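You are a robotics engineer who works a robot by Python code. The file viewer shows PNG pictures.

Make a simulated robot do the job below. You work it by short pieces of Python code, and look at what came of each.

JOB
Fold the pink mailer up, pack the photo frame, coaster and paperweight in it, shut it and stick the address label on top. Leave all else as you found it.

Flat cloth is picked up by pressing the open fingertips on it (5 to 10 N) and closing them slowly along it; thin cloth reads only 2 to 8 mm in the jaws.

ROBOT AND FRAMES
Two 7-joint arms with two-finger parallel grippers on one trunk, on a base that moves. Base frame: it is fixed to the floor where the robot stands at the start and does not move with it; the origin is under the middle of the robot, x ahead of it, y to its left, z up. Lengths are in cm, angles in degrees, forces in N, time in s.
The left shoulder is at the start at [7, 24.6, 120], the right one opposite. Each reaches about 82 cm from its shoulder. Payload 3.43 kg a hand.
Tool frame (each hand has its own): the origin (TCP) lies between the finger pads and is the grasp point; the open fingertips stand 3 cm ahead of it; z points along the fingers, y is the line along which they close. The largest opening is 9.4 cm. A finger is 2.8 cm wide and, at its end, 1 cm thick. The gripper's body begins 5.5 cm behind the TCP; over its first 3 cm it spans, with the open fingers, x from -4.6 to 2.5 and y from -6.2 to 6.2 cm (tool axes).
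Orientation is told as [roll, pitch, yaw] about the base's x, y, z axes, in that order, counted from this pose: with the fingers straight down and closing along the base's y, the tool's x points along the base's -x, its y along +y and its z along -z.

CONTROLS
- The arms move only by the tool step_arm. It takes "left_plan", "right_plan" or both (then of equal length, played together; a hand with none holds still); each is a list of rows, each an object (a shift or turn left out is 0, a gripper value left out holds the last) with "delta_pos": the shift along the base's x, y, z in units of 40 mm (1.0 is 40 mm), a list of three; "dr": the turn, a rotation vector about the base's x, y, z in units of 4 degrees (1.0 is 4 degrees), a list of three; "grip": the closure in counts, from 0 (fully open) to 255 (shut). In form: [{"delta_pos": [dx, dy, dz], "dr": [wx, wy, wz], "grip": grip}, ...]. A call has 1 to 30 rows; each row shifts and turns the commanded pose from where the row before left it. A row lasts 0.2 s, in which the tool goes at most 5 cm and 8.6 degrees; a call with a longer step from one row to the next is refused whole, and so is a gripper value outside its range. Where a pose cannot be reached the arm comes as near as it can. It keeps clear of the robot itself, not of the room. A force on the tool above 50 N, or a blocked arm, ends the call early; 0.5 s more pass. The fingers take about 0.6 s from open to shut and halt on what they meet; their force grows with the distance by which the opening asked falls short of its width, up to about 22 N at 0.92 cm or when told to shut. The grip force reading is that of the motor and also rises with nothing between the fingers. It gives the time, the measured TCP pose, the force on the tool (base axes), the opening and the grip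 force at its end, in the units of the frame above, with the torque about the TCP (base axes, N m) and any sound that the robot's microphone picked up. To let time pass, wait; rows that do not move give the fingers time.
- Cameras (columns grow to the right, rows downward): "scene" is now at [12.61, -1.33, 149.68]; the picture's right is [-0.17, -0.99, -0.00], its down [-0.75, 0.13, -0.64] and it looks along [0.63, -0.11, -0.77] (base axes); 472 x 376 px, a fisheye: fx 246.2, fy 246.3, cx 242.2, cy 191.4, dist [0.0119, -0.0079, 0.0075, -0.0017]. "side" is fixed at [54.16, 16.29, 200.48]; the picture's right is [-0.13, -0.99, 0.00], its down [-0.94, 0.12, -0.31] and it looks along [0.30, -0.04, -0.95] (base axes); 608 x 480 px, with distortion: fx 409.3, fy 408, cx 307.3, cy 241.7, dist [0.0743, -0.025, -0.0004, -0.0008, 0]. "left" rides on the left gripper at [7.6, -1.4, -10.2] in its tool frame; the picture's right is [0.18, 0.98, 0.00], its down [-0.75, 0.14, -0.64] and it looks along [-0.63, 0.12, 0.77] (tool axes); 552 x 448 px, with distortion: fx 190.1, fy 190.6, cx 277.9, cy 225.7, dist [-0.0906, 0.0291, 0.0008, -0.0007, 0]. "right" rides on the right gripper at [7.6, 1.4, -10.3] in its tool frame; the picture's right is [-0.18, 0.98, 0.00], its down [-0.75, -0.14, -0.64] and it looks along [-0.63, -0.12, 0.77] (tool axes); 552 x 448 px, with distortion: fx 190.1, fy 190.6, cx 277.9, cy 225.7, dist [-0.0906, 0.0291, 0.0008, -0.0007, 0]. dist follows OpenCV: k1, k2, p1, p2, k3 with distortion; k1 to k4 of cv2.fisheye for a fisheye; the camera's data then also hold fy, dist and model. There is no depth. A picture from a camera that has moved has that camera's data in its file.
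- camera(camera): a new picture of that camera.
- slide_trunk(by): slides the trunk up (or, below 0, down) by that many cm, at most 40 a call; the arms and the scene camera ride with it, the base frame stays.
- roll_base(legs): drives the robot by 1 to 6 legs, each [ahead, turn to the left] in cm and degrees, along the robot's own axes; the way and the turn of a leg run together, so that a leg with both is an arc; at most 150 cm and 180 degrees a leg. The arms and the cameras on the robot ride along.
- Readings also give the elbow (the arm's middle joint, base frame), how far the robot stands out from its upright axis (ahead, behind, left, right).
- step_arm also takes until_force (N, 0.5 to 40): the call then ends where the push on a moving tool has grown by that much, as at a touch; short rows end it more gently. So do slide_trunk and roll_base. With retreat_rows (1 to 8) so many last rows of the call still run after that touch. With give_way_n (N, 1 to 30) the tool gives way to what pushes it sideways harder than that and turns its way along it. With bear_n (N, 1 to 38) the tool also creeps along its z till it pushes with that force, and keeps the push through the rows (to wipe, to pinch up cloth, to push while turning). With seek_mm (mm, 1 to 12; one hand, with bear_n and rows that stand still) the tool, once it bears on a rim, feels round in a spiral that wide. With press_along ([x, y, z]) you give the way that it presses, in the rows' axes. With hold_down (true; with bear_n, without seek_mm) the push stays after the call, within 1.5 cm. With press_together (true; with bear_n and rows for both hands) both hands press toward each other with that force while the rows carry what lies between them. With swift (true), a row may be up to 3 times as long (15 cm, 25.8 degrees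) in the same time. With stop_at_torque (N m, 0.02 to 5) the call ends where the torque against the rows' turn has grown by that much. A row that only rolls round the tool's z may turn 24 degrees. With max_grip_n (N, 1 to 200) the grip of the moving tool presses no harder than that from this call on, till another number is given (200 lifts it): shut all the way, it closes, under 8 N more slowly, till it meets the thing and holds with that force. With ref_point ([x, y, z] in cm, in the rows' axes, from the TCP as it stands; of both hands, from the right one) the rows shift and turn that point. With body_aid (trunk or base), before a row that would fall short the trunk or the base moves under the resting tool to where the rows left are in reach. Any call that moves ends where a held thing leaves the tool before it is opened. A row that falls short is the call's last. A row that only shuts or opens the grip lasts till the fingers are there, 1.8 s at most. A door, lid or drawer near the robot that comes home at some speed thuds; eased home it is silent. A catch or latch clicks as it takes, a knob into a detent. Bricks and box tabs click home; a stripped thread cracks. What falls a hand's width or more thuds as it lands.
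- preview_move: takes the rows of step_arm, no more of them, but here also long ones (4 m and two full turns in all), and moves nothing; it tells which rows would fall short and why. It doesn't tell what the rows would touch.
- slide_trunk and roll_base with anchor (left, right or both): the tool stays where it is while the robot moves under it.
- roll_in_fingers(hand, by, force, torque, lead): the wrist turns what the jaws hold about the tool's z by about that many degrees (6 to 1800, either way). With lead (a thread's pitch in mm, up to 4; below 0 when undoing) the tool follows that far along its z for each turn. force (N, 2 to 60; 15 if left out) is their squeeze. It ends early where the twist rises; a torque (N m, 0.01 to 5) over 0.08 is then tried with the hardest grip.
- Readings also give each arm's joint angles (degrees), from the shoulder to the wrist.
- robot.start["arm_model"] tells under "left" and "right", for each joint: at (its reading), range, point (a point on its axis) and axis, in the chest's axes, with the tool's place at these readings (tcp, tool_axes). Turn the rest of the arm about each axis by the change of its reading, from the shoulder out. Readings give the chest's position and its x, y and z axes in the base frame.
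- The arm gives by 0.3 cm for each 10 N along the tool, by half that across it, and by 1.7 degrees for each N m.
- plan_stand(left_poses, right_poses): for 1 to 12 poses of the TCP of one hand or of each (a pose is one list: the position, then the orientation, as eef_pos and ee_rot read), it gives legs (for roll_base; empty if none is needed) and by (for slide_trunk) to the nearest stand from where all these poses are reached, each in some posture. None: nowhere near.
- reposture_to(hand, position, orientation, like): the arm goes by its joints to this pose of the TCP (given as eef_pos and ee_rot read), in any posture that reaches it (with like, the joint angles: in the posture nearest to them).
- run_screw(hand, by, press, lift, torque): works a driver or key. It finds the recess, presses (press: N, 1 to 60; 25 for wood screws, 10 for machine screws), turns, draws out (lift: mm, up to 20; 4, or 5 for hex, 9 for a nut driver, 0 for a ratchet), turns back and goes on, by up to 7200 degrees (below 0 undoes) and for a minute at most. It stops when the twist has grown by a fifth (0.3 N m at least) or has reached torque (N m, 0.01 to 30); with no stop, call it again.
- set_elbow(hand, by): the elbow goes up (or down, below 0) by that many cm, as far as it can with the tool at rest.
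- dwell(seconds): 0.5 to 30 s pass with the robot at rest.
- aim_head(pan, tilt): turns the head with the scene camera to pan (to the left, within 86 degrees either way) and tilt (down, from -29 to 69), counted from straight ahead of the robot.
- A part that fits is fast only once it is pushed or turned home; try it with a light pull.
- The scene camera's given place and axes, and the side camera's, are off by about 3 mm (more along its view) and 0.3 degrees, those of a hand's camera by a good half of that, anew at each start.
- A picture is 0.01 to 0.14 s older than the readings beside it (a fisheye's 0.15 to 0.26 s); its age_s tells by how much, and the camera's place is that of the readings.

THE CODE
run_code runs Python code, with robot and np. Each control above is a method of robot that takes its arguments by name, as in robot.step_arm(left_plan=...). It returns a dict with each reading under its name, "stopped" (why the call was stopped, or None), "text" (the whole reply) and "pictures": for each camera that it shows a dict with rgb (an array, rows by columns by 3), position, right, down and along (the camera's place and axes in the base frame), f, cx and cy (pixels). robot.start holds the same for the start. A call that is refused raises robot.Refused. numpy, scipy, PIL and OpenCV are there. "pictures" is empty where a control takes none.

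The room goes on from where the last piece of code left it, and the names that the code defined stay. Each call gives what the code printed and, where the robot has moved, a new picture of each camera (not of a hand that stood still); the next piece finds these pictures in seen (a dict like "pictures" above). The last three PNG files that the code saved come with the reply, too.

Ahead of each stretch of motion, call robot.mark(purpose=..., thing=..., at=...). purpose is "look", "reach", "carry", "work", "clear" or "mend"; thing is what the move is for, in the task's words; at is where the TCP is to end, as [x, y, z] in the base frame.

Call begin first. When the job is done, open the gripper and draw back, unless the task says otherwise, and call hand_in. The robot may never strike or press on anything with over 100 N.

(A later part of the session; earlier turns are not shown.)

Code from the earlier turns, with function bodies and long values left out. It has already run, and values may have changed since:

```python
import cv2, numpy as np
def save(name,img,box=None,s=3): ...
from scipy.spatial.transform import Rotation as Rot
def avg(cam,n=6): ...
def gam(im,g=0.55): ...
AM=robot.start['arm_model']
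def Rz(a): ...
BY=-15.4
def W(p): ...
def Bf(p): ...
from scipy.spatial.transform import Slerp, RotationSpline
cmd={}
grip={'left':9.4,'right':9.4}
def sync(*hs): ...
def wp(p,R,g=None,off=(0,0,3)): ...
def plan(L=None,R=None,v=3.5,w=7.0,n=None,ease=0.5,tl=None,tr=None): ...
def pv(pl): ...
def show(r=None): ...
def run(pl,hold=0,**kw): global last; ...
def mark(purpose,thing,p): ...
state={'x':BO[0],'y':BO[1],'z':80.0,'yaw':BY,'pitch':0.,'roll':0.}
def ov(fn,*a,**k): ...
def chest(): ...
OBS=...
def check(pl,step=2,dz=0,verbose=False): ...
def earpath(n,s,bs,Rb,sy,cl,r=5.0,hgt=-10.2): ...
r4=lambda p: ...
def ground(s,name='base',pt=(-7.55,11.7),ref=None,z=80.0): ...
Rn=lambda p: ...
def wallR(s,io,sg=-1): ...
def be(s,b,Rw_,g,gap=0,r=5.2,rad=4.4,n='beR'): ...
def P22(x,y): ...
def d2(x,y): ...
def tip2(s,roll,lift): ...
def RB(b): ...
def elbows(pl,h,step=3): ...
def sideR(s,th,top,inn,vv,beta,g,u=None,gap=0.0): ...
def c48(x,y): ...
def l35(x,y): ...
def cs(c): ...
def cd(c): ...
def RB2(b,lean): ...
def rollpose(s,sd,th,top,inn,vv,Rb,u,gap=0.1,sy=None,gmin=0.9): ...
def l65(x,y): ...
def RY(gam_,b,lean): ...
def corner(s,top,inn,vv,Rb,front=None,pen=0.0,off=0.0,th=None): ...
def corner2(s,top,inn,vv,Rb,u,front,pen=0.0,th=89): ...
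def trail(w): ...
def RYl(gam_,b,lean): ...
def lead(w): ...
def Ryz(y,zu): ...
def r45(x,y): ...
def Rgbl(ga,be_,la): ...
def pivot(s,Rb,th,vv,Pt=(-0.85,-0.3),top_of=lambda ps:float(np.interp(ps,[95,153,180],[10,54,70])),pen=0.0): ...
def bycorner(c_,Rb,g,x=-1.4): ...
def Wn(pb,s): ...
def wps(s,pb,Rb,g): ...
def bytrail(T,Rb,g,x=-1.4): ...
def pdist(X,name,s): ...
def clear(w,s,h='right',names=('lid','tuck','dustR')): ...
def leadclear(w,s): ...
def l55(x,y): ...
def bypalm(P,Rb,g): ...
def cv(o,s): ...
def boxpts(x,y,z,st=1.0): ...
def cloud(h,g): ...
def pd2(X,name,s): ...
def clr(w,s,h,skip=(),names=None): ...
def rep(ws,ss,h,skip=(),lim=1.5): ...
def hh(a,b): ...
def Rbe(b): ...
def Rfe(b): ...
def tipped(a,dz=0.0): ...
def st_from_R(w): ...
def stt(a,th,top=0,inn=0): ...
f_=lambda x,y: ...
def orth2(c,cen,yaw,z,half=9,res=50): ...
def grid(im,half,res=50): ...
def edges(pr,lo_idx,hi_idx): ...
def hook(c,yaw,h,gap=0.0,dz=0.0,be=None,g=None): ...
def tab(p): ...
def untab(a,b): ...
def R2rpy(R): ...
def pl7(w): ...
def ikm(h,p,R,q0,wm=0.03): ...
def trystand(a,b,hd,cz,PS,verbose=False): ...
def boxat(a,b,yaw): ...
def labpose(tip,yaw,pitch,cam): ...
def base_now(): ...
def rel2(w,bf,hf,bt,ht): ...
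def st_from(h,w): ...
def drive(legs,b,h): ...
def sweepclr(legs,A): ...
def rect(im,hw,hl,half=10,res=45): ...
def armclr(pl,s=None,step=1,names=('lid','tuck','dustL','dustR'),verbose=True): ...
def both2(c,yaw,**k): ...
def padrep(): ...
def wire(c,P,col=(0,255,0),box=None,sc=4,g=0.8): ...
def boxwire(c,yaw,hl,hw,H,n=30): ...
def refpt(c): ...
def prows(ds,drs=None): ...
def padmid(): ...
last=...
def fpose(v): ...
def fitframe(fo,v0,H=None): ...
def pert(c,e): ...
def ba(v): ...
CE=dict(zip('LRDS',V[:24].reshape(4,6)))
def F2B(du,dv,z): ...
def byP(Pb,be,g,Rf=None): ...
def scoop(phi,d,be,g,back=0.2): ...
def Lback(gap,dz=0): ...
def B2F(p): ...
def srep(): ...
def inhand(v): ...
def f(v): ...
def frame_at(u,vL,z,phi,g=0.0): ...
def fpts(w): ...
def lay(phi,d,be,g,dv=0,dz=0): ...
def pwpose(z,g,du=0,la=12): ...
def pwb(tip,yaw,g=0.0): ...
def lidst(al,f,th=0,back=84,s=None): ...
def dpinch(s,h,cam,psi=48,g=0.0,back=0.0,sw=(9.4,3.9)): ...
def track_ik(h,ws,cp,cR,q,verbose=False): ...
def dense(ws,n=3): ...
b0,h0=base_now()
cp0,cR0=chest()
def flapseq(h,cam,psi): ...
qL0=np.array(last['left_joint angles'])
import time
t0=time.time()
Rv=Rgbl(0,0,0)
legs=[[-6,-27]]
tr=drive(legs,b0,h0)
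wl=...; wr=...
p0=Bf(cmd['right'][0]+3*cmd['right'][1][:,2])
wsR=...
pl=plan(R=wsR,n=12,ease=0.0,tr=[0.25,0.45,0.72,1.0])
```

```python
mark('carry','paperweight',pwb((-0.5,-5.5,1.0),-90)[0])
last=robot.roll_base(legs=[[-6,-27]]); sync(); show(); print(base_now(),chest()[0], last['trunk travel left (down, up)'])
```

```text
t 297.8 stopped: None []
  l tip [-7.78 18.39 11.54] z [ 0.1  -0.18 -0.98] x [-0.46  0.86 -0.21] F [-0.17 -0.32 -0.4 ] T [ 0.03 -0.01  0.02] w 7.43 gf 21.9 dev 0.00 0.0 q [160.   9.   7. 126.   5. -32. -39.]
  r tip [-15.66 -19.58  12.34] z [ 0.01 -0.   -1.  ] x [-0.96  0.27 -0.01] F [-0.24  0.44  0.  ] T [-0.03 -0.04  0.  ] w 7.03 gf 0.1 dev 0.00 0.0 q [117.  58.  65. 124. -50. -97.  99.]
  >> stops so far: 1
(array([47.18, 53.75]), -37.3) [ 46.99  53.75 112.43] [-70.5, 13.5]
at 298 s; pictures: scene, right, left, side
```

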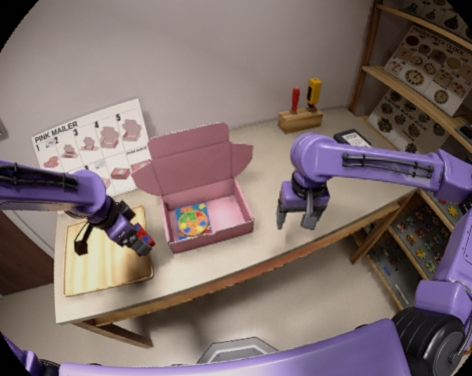

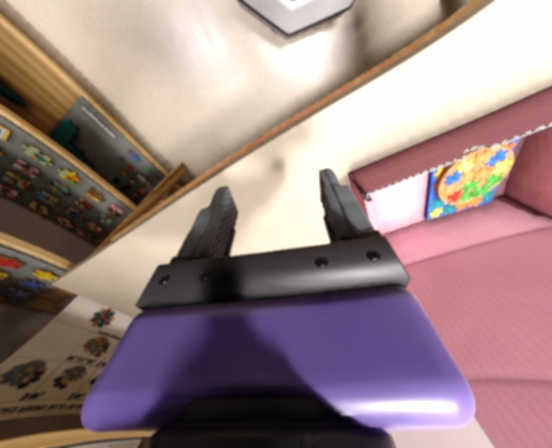

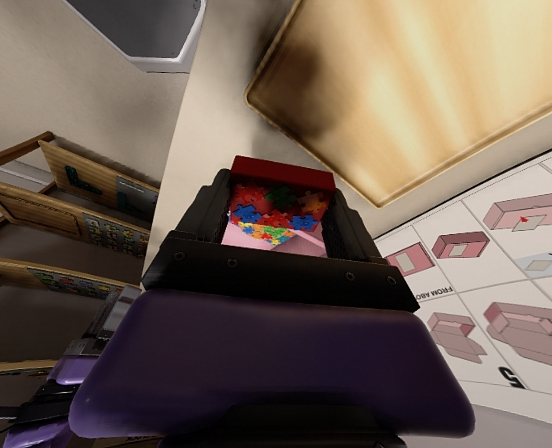

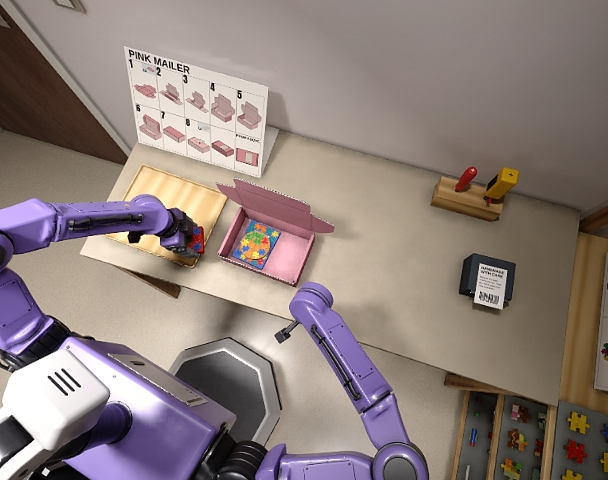

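```python
D=cd(avg('side',5)); S=cs(avg('scene',5)); CL=pert(avg('left',5),CE['L']); CR=pert(avg('right',5),CE['R'])
ov('A1.png',D,state,box=(200,160,350,300),sc=7)
ov('A2.png',S,state,box=(120,110,270,260),sc=7)
save('A3.png',CL['rgb'],(360,180,552,400),5)
```

```text
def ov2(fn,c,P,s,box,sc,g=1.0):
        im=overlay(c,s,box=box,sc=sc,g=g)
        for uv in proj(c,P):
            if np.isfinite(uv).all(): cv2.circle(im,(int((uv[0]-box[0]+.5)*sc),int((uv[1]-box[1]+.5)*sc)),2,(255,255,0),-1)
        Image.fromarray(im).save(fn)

at 298 s; pictures: A1.png, A2.png, A3.png
```

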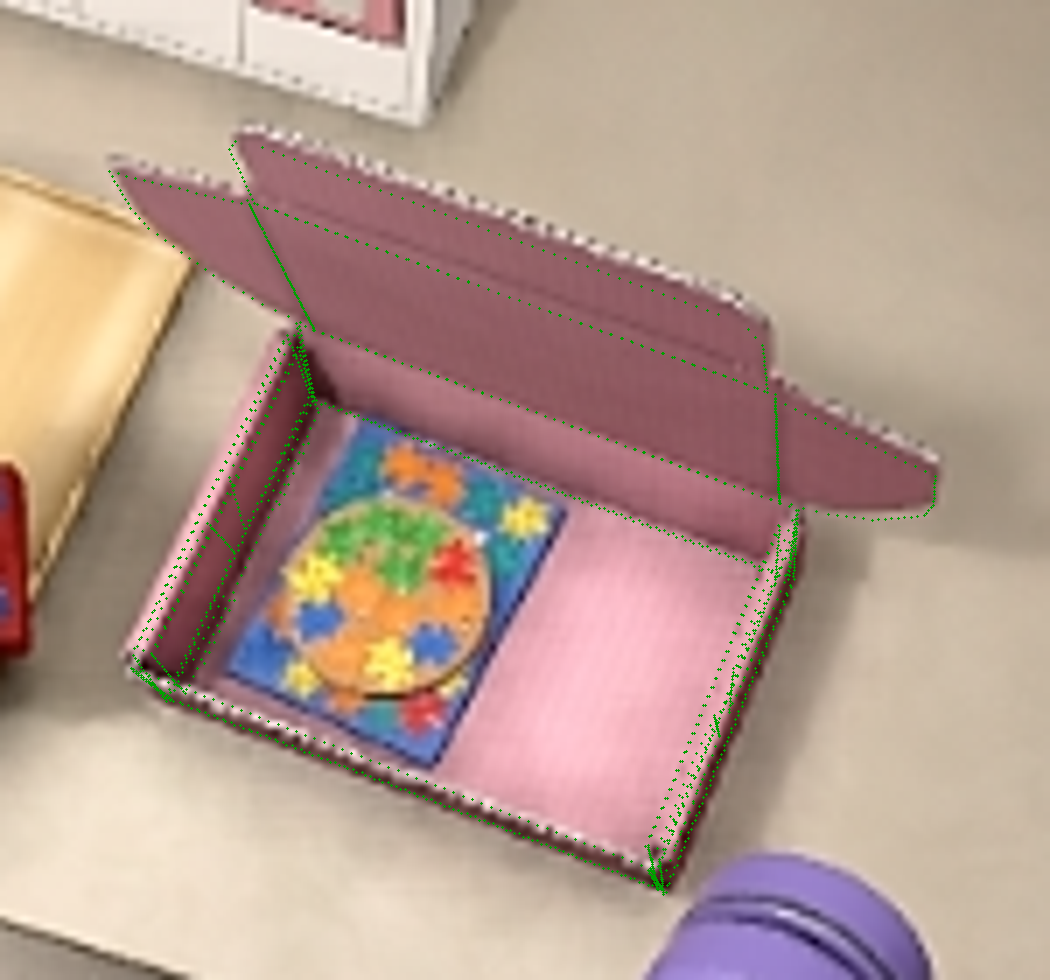

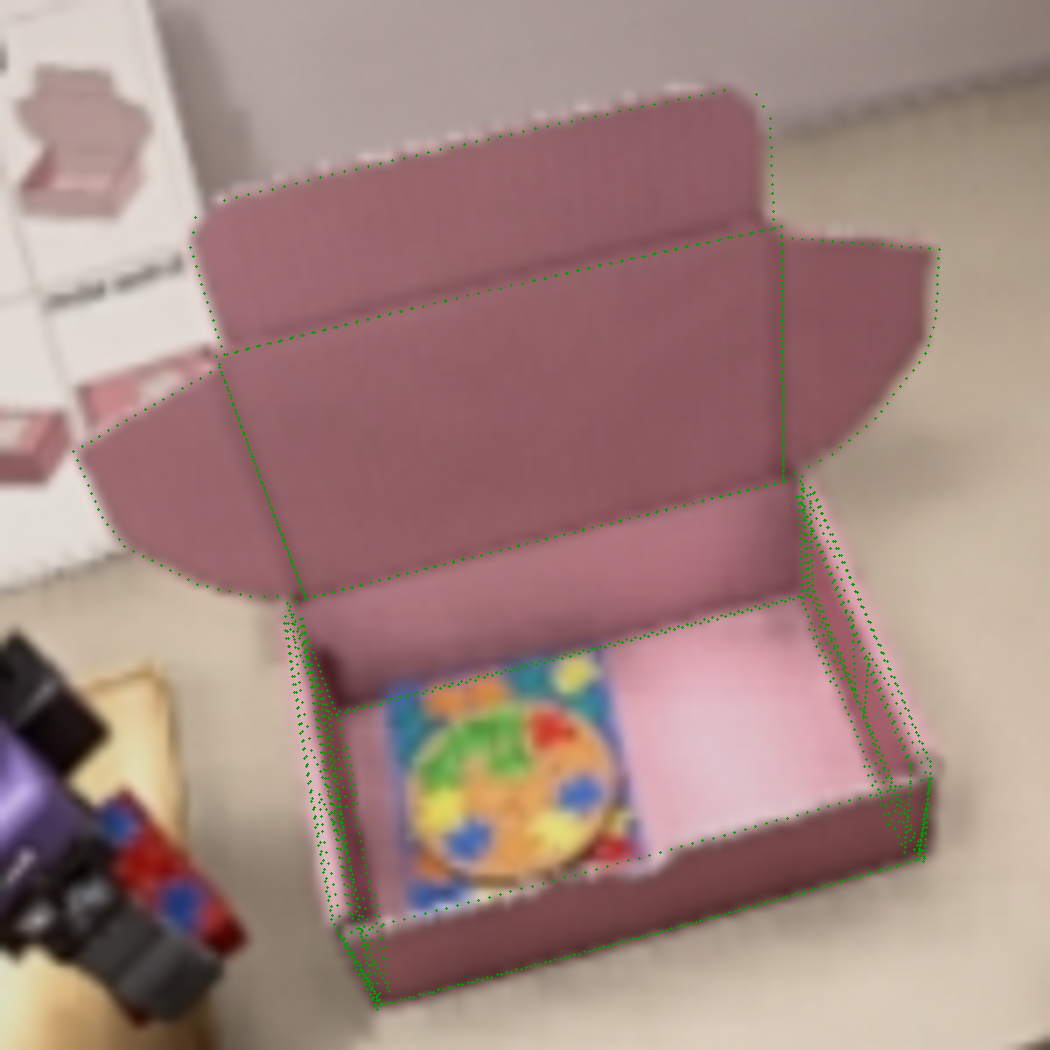

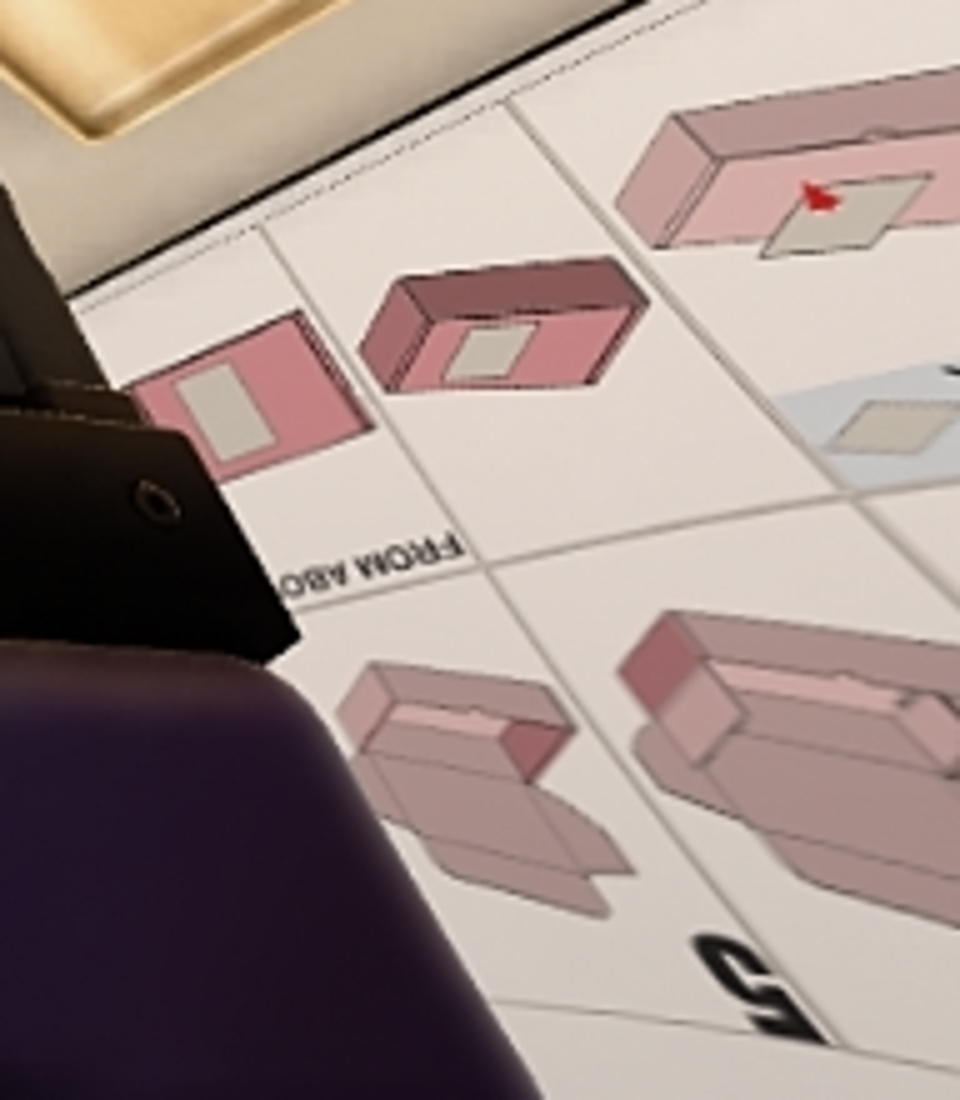

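```python
grip['left']=0.0
print(Rz(BY).T@pwb((0,0,0),-62.7)[1][:,0], Rz(BY).T@cmd['left'][1][:,0])
wsL=[pwb((-4.5,9,11.8),-76),pwb((-1.2,-2.5,10.6),-88),pwb((-0.5,-5.4,7.0),-90),pwb((-0.5,-5.5,1.8),-90)]
pl=plan(L=wsL,v=3.0)
rep([(p,R,7.4) for p,R,g in pl['left']],state,'left',lim=2.2)
print(armclr(pl,verbose=False)); check(pl); pv(pl)
print(hh(pl['left'][-1],(cmd['right'][0],cmd['right'][1],7)))
```

```text
[-0.46  0.86 -0.21] [-0.46  0.86 -0.21]
  tip [-7.8 18.4 11.5] g 7.4 {}
  tip [-7.1 16.7 11.7] g 7.4 {}
  tip [-6.3 14.4 11.8] g 7.4 {}
  tip [-5.3 11.5 11.8] g 7.4 {}
  tip [-4.3  8.4 11.8] g 7.4 {}
  tip [-3.2  4.8 11.7] g 7.4 {}
  tip [-2.2  1.2 11.3] g 7.4 {}
  tip [-1.3 -2.  10.7] g 7.4 {}
  tip [-0.7 -4.6  8.9] g 7.4 {'B:tuck': 2.2}
  tip [-0.5 -5.4  6.2] g 7.4 {'B:tuck': 1.4}
  tip [-0.5 -5.5  3.8] g 7.4 {'B:tuck': 1.6}
  tip [-0.5 -5.5  1.8] g 7.4 {'F:base': 1.2, 'B:tuck': 1.7, 'F:table': 1.5}
{'left': [15.9, 14.3, 12.3, 10.0, 7.8, 6.0, 4.6, 3.3, 2.1, 1.8, 2.0, 2.1]}
left ikerr 0.0 q [121. -15.  24.  76.   6. -45. -41.] q4 76.0 126.0 {'table': 1.5}
preview(11 rows): every row is in reach
12.611545459320427
at 298 s; pictures: scene, side
```

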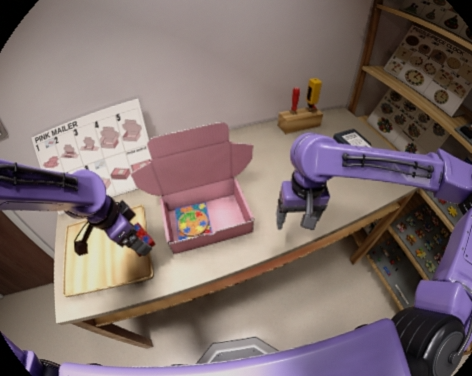

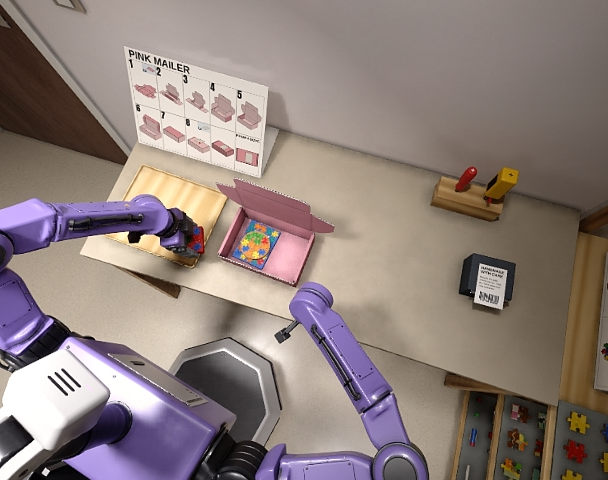

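```python
wsL=[pwb((-4.5,9,11.8),-76),pwb((-1.5,-2.5,10.6),-88),pwb((-0.8,-5.4,7.0),-90),pwb((-0.8,-5.5,1.7),-90)]
pl=plan(L=wsL,v=3.0)
mark('carry','paperweight',pwb((-0.8,-5.5,0.93),-90)[0])
if run(pl):
    pl=plan(L=[pwb((-0.8,-5.5,0.65),-90)],n=5,ease=0)
    run(pl,until_force=2.5)
```

```text
t 300.5 stopped: None []
  l tip [-0.63 -5.61  1.64] z [ 0.01 -0.21 -0.98] x [-0.01  0.98 -0.21] F [ 0.09  0.05 -0.5 ] T [ 0.01 -0.    0.02] w 7.43 gf 21.5 dev 0.20 0.3 q [120. -14.  25.  76.   4. -44. -40.]
  r tip [-15.65 -19.56  12.34] z [ 0.01 -0.   -1.  ] x [-0.96  0.27 -0.01] F [ 0.65 -0.56 -0.5 ] T [ 0.04 -0.01 -0.01] w 7.03 gf 0.0 dev 0.02 0.0 q [117.  58.  65. 124. -50. -97.  99.]
  >> left joints allow a turn about the tool's z of: [170.0, -40.0]
  >> stops so far: 1
t 302.1 stopped: stopped in row 5 (left hand): the force on the tool changed by as much as was asked; the commanded pose now lies on the row's line, as far along as the tool got []
  l tip [-0.74 -5.59  1.16] z [ 0.   -0.21 -0.98] x [-0.01  0.98 -0.21] F [-0.51  0.52 -0.1 ] T [-0.02  0.05 -0.03] w 7.43 gf 22.1 dev 0.52 0.2 q [120. -14.  25.  76.   4. -44. -40.]
  r tip [-15.66 -19.57  12.33] z [ 0.01 -0.   -1.  ] x [-0.96  0.27 -0.01] F [-0.39 -0.33 -0.5 ] T [ 0.05  0.02 -0.04] w 7.03 gf 0.1 dev 0.02 0.0 q [117.  58.  65. 124. -50. -97.  99.]
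  >> left joints allow a turn about the tool's z of: [170.0, -40.0]
  >> stops so far: 1
  >> stopped in row 5 (left hand): the force on the tool changed by as much as was asked; the commanded pose now lies on the row's line, as far along as the tool got
at 302 s; pictures: scene, left, side
```

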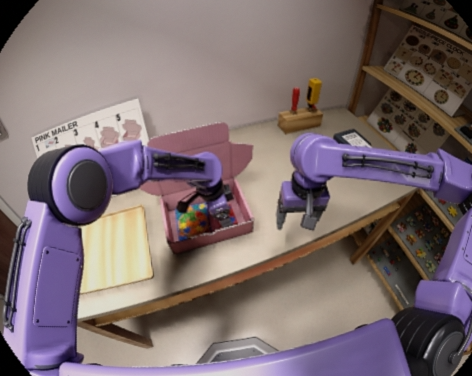

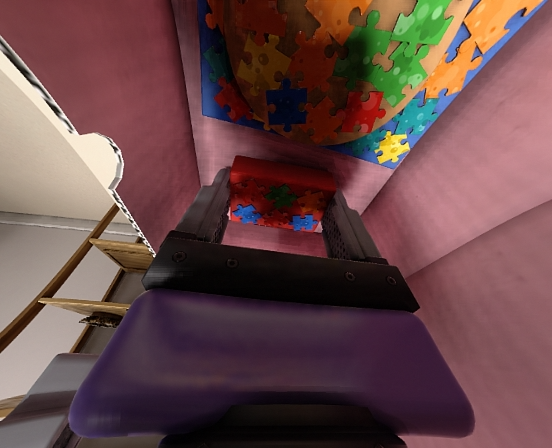

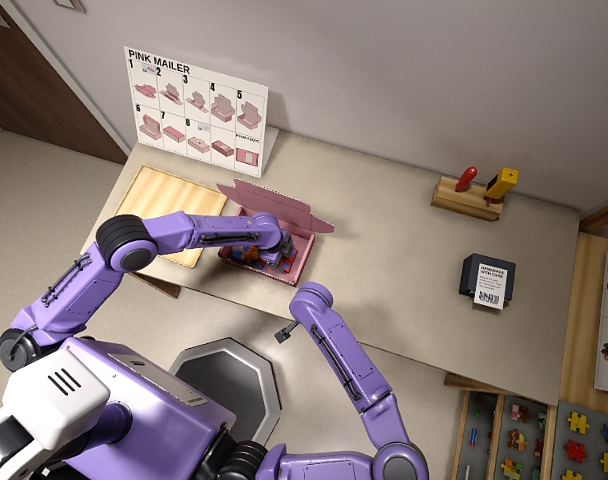

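```python
grip['left']=7.4
w1=(cmd['left'][0]+np.array([0,0,-0.12]),cmd['left'][1],8.9)
w2=(cmd['left'][0]+np.array([0,0,1.2]),cmd['left'][1],8.9)
pl={'left':[(cmd['left'][0],cmd['left'][1],7.4),w1,w1,w1,w2]}
mark('clear','paperweight',w2[0]+np.array([0,0,7.0]))
run(pl)
if last['left_gripper_width']>8.5:
    last=robot.slide_trunk(by=7.0); sync(); show(); print(chest()[0])
```

```text
t 303.4 stopped: None []
  l tip [-0.66 -5.53  2.11] z [ 0.   -0.21 -0.98] x [-0.01  0.98 -0.21] F [-0.34  0.61 -0.5 ] T [-0.02 -0.03  0.05] w 8.94 gf 0.0 dev 0.27 0.0 q [121. -14.  25.  76.   4. -45. -39.]
  r tip [-15.65 -19.57  12.34] z [ 0.01 -0.   -1.  ] x [-0.96  0.27 -0.01] F [-0.08 -0.27 -0.3 ] T [-0.   -0.01 -0.02] w 7.03 gf 0.0 dev 0.02 0.0 q [117.  58.  65. 124. -50. -97.  99.]
  >> left joints allow a turn about the tool's z of: [170.0, -40.0]
  >> stops so far: 1
t 304.9 stopped: None []
  l tip [-0.66 -5.68  9.23] z [ 0.   -0.21 -0.98] x [-0.01  0.98 -0.21] F [-0.25  0.66 -0.4 ] T [0.02 0.01 0.  ] w 8.94 gf 0.0 dev 0.00 0.0 q [121. -14.  26.  76.   4. -45. -39.]
  r tip [-15.44 -19.59  19.37] z [ 0.01 -0.   -1.  ] x [-0.96  0.27 -0.01] F [-0.19  0.35 -0.6 ] T [ 0.01  0.03 -0.03] w 7.03 gf 0.0 dev 0.00 0.0 q [117.  58.  65. 124. -50. -97.  99.]
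  >> stops so far: 1
[ 47.14  53.74 119.4 ]
at 305 s; pictures: scene, right, left, side
```

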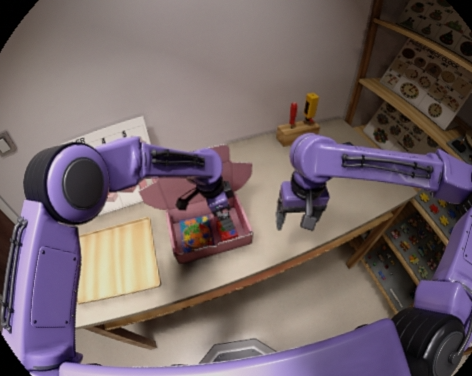

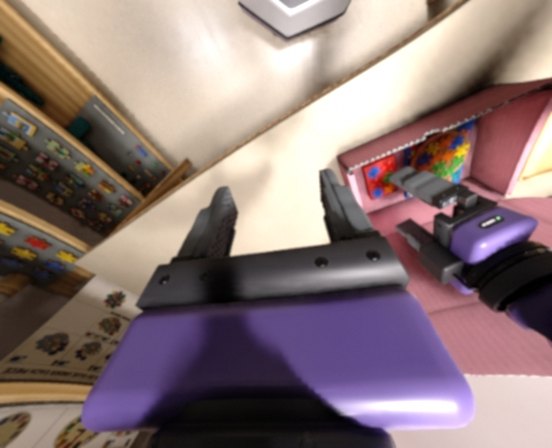

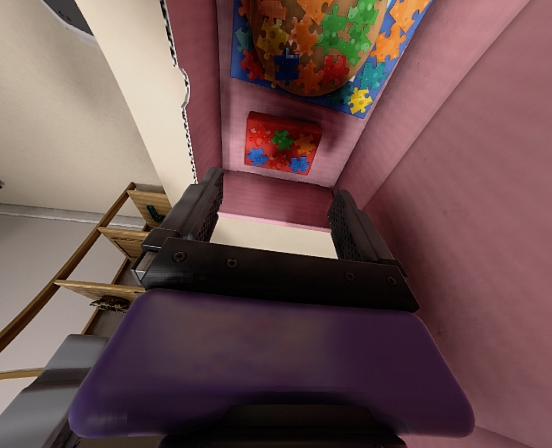

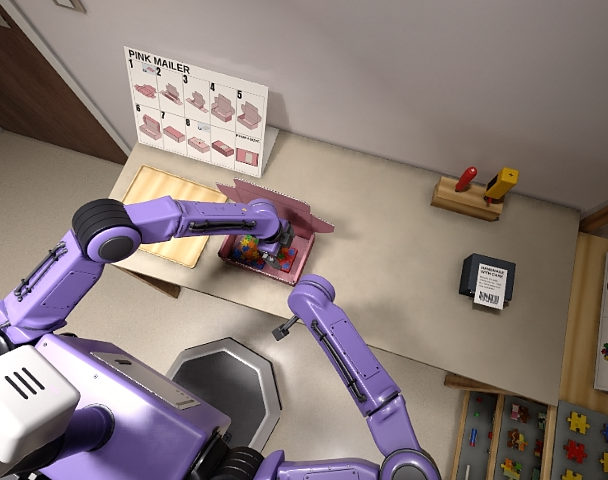

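```python
state['lid']=9
PSI=50; SW=(9.0,3.9)
def dp(al,f,h,g=0.0,back=0.0,s=None): return dpinch(lidst(al,f,s=s),h,-1,PSI,g,back,SW)
preL=dp(87,0,'left',4.0,6.0); preR=dp(87,0,'right',4.0,6.0)
for w in (preL,preR): print(Bf(w[0]+3*w[1][:,2]),(Rz(BY).T@w[1]).T)
def slerpR(a,b,t): return Slerp([0,1],Rot.from_matrix([a,b]))(t).as_matrix()
def tipw(tip,R,g): return (W(np.array(tip,float))-3*R[:,2],R,g)
print(W(np.array([0,0,0.])), Bf(W(np.array([1,2,3.]))))
RL0=cmd['left'][1]; RR0=cmd['right'][1]
grip['left']=8.9; grip['right']=7.0
wsL=[tipw((-1.0,-3,12),slerpR(RL0,preL[1],0.12),7.5),tipw((-0.5,9,17.5),slerpR(RL0,preL[1],0.55),5),tipw((3.0,18.5,21),slerpR(RL0,preL[1],0.9),4),preL]
wsR=[tipw((-6,-20.5,20.8),slerpR(RR0,preR[1],0.5),5),tipw((3.0,-20,21.5),slerpR(RR0,preR[1],0.9),4),preR]
pl=plan(L=wsL,R=wsR,v=3.5)
for h in pl:
    print(h); rep(pl[h][::2],state,h,lim=2.5)
print([round(hh(a,b),1) for a,b in zip(pl['left'],pl['right'])][::2])
print(armclr(pl,verbose=False)); check(pl); pv(pl)
```

```text
[ 7.6  18.36 21.03] [[ 0.03  0.77 -0.64]
 [ 1.    0.    0.05]
 [ 0.04 -0.64 -0.76]]
[  7.6  -18.36  21.03] [[ 0.03 -0.77 -0.64]
 [-1.   -0.   -0.05]
 [ 0.04  0.64 -0.76]]
[90.99 22.61 80.  ] [1. 2. 3.]
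left
  tip [-0.7 -5.7  9.2] g 8.9 {'B:lid': 2.2}
  tip [-0.9 -4.  11.2] g 8.0 {}
  tip [-1.1 -1.2 13.1] g 7.1 {}
  tip [-1.1  2.6 15. ] g 6.3 {}
  tip [-0.8  7.  16.7] g 5.4 {}
  tip [-0.1 11.5 18.5] g 4.8 {}
  tip [ 1.1 16.1 20.3] g 4.3 {}
  tip [ 3.2 18.6 21. ] g 4.0 {}
  tip [ 6.3 18.6 21. ] g 4.0 {'F:dustL': 2.3}
right
  tip [-15.4 -19.6  19.4] g 7.0 {}
  tip [-14.1 -19.9  19.6] g 6.7 {}
  tip [-12.1 -20.2  20. ] g 6.2 {}
  tip [ -9.6 -20.4  20.4] g 5.7 {}
  tip [ -6.7 -20.5  20.7] g 5.1 {}
  tip [ -3.8 -20.6  21. ] g 4.7 {}
  tip [ -1.  -20.6  21.3] g 4.4 {}
  tip [  2.1 -20.2  21.5] g 4.1 {}
  tip [  5.8 -19.   21.3] g 4.0 {}
[np.float64(11.7), np.float64(12.7), np.float64(15.0), np.float64(18.9), np.float64(24.2), np.float64(28.8), np.float64(33.6), np.float64(36.2), np.float64(35.4)]
{'left': [2.5, 2.8, 3.3, 3.8, 4.3, 4.8, 5.3, 6.4, 7.8, 9.6, 11.8, 14.3, 16.5, 18.2, 19.1, 19.0, 18.7, 18.4], 'right': [22.2, 22.4, 22.5, 22.7, 22.8, 22.8, 22.8, 22.7, 22.5, 22.3, 22.2, 22.0, 21.7, 21.4, 21.0, 20.2, 19.2, 18.4]}
left ikerr 0.0 q [129.  42.  28.  86.   6. -58. -75.] q4 76.0 105.0 {'card': 6.4}
right ikerr 0.0 q [ 86.  34.  95.  54. -26. -97. -53.] q4 54.0 124.0 {}
preview(17 rows): every row is in reach
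at 305 s; pictures: scene, side
```

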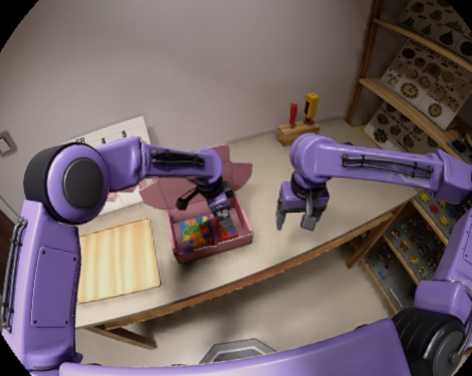

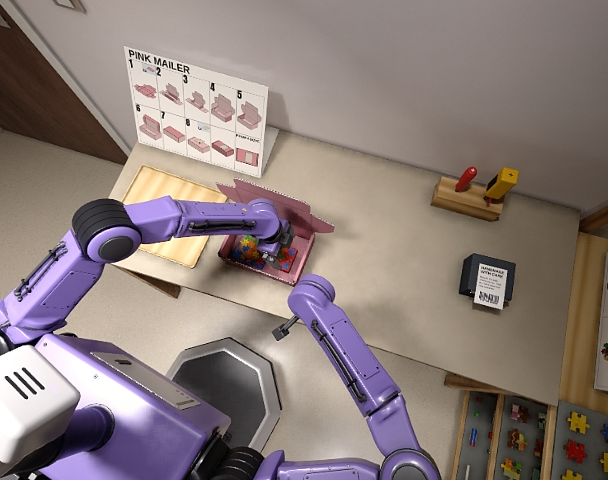

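```python
mark('reach','pink mailer side flaps',dp(87,0,'left')[0])
run(pl)
D=cd(avg('side',4)); S=cs(avg('scene',4)); CL=pert(avg('left',4),CE['L']); CR=pert(avg('right',4),CE['R'])
ov('A1.png',CL,state,box=(120,0,440,300),sc=3.4)
ov('A2.png',CR,state,box=(120,0,440,300),sc=3.4)
ov('A3.png',S,state,box=(100,90,290,280),sc=5.5)
```

```text
t 309.1 stopped: None []
  l tip [ 7.75 18.29 20.97] z [ 0.04 -0.64 -0.77] x [ 0.04  0.77 -0.64] F [ 0.   0.  -0.5] T [-0.03 -0.04 -0.01] w 4.04 gf 0.2 dev 0.18 0.3 q [129.  42.  29.  85.   6. -59. -74.]
  r tip [  7.31 -18.44  21.16] z [ 0.04  0.64 -0.77] x [ 0.03 -0.77 -0.64] F [-0.33 -0.64  0.6 ] T [0.02 0.   0.03] w 4.07 gf 0.1 dev 0.33 0.2 q [ 88.  34.  91.  55. -24. -95. -54.]
  >> left joints allow a turn about the tool's z of: [120.0, -270.0]
  >> right joints allow a turn about the tool's z of: [250.0, -130.0]
  >> stops so far: 1
at 309 s; pictures: scene, right, left, side, A1.png, A2.png, A3.png
```

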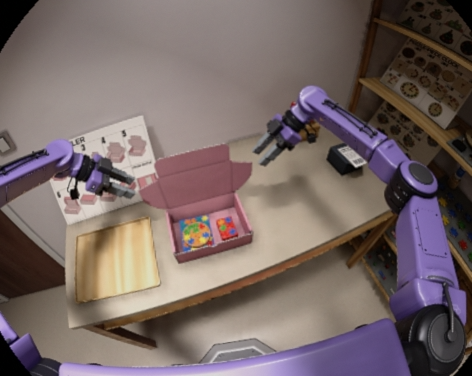

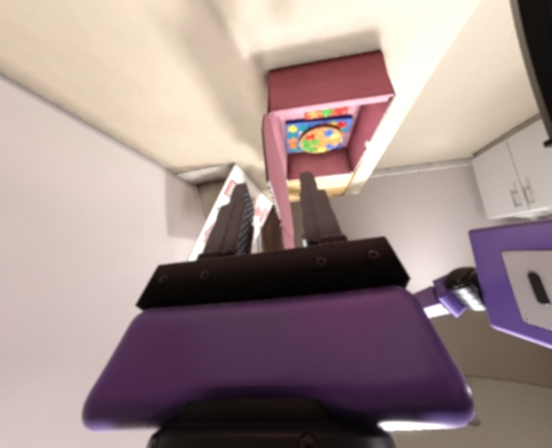

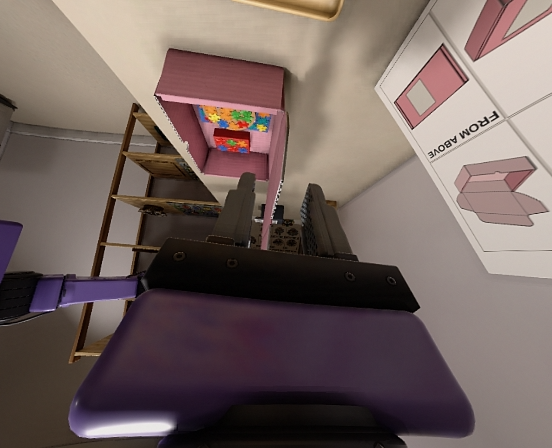

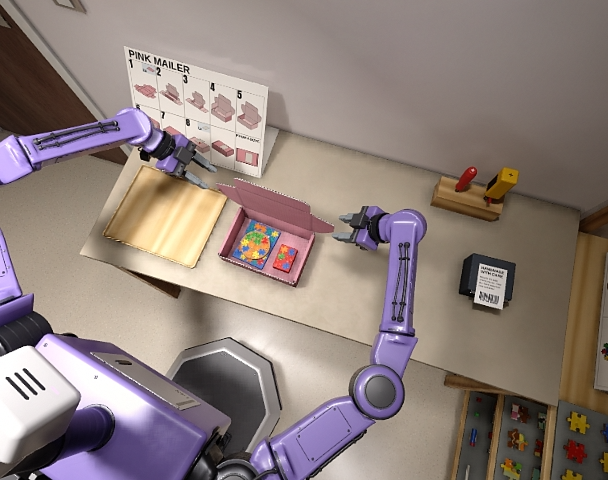

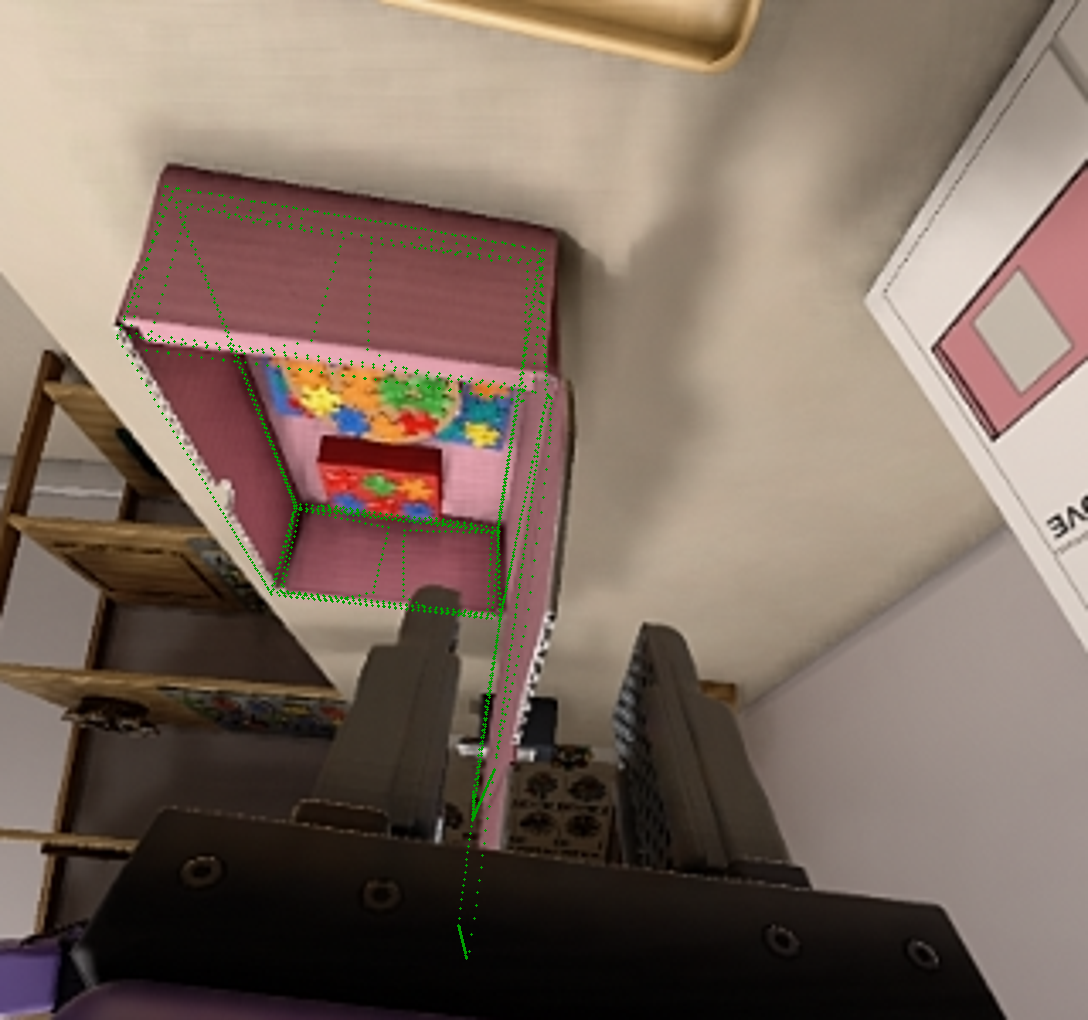

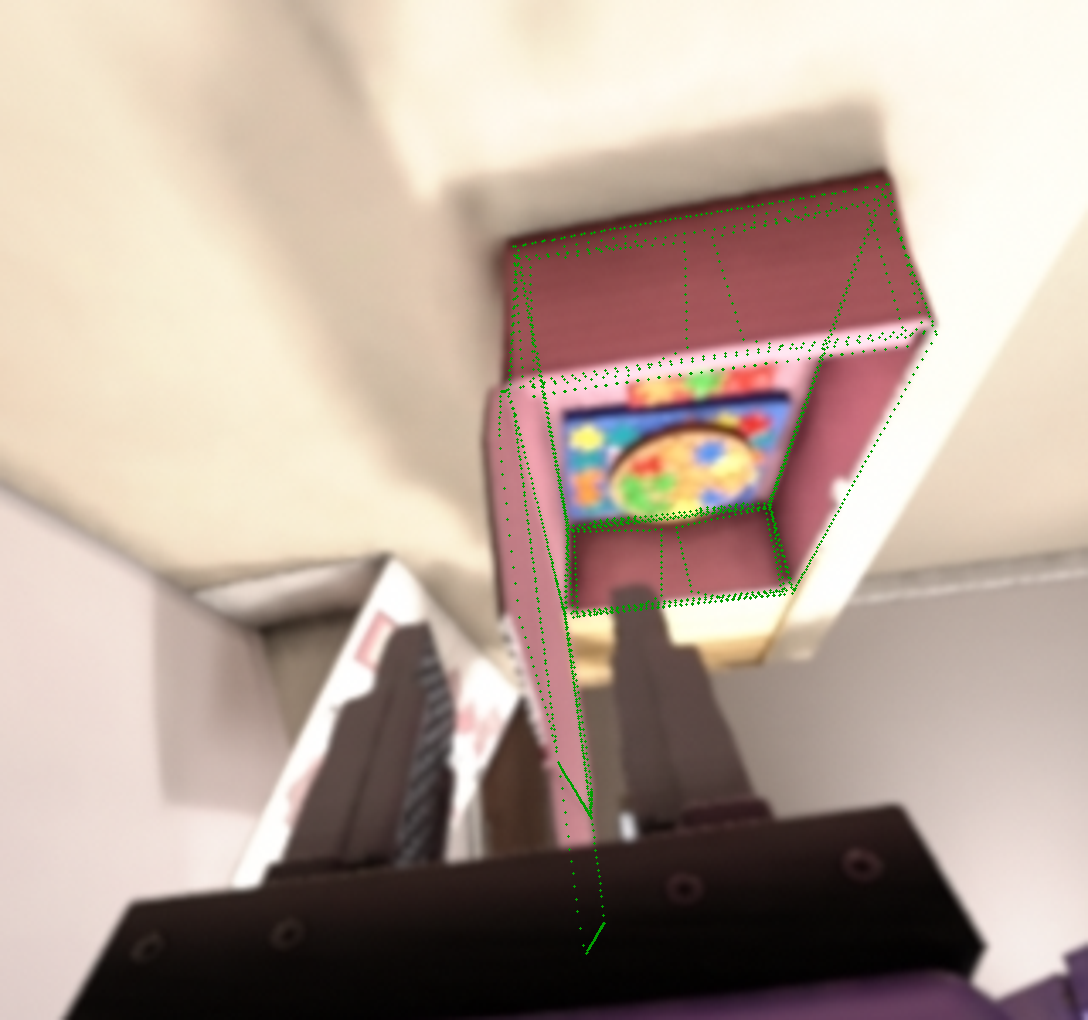

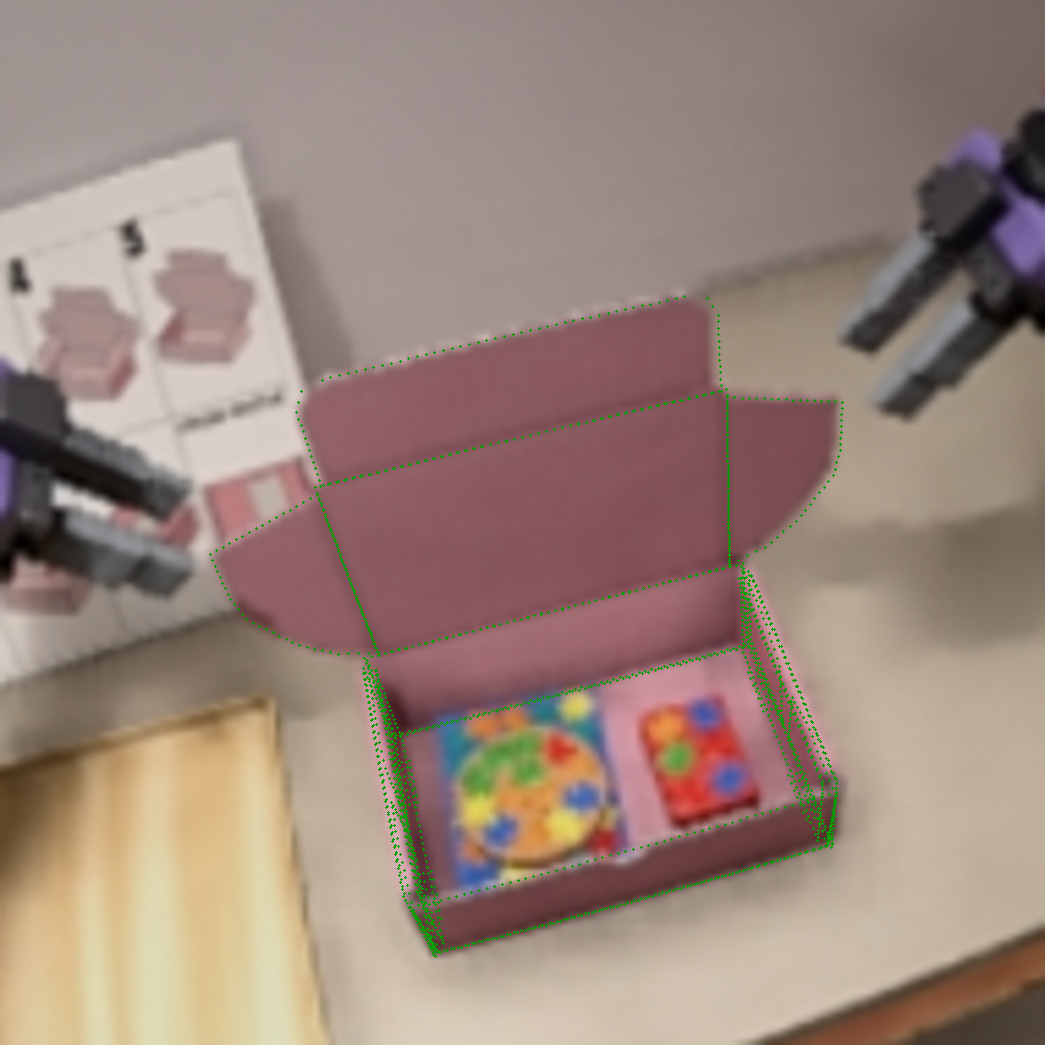

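```python
save('A1.png',gam(CL['rgb'],0.8),(140,35,310,260),5)
save('A2.png',CR['rgb'],(245,35,415,260),5)
save('A3.png',D['rgb'],(205,165,345,300),8)
print(Bf(CL['position']),Bf(CR['position']))
```

```text
[ 6.11 33.33 26.25] [  5.32 -33.15  26.6 ]
at 309 s; pictures: A1.png, A2.png, A3.png
```

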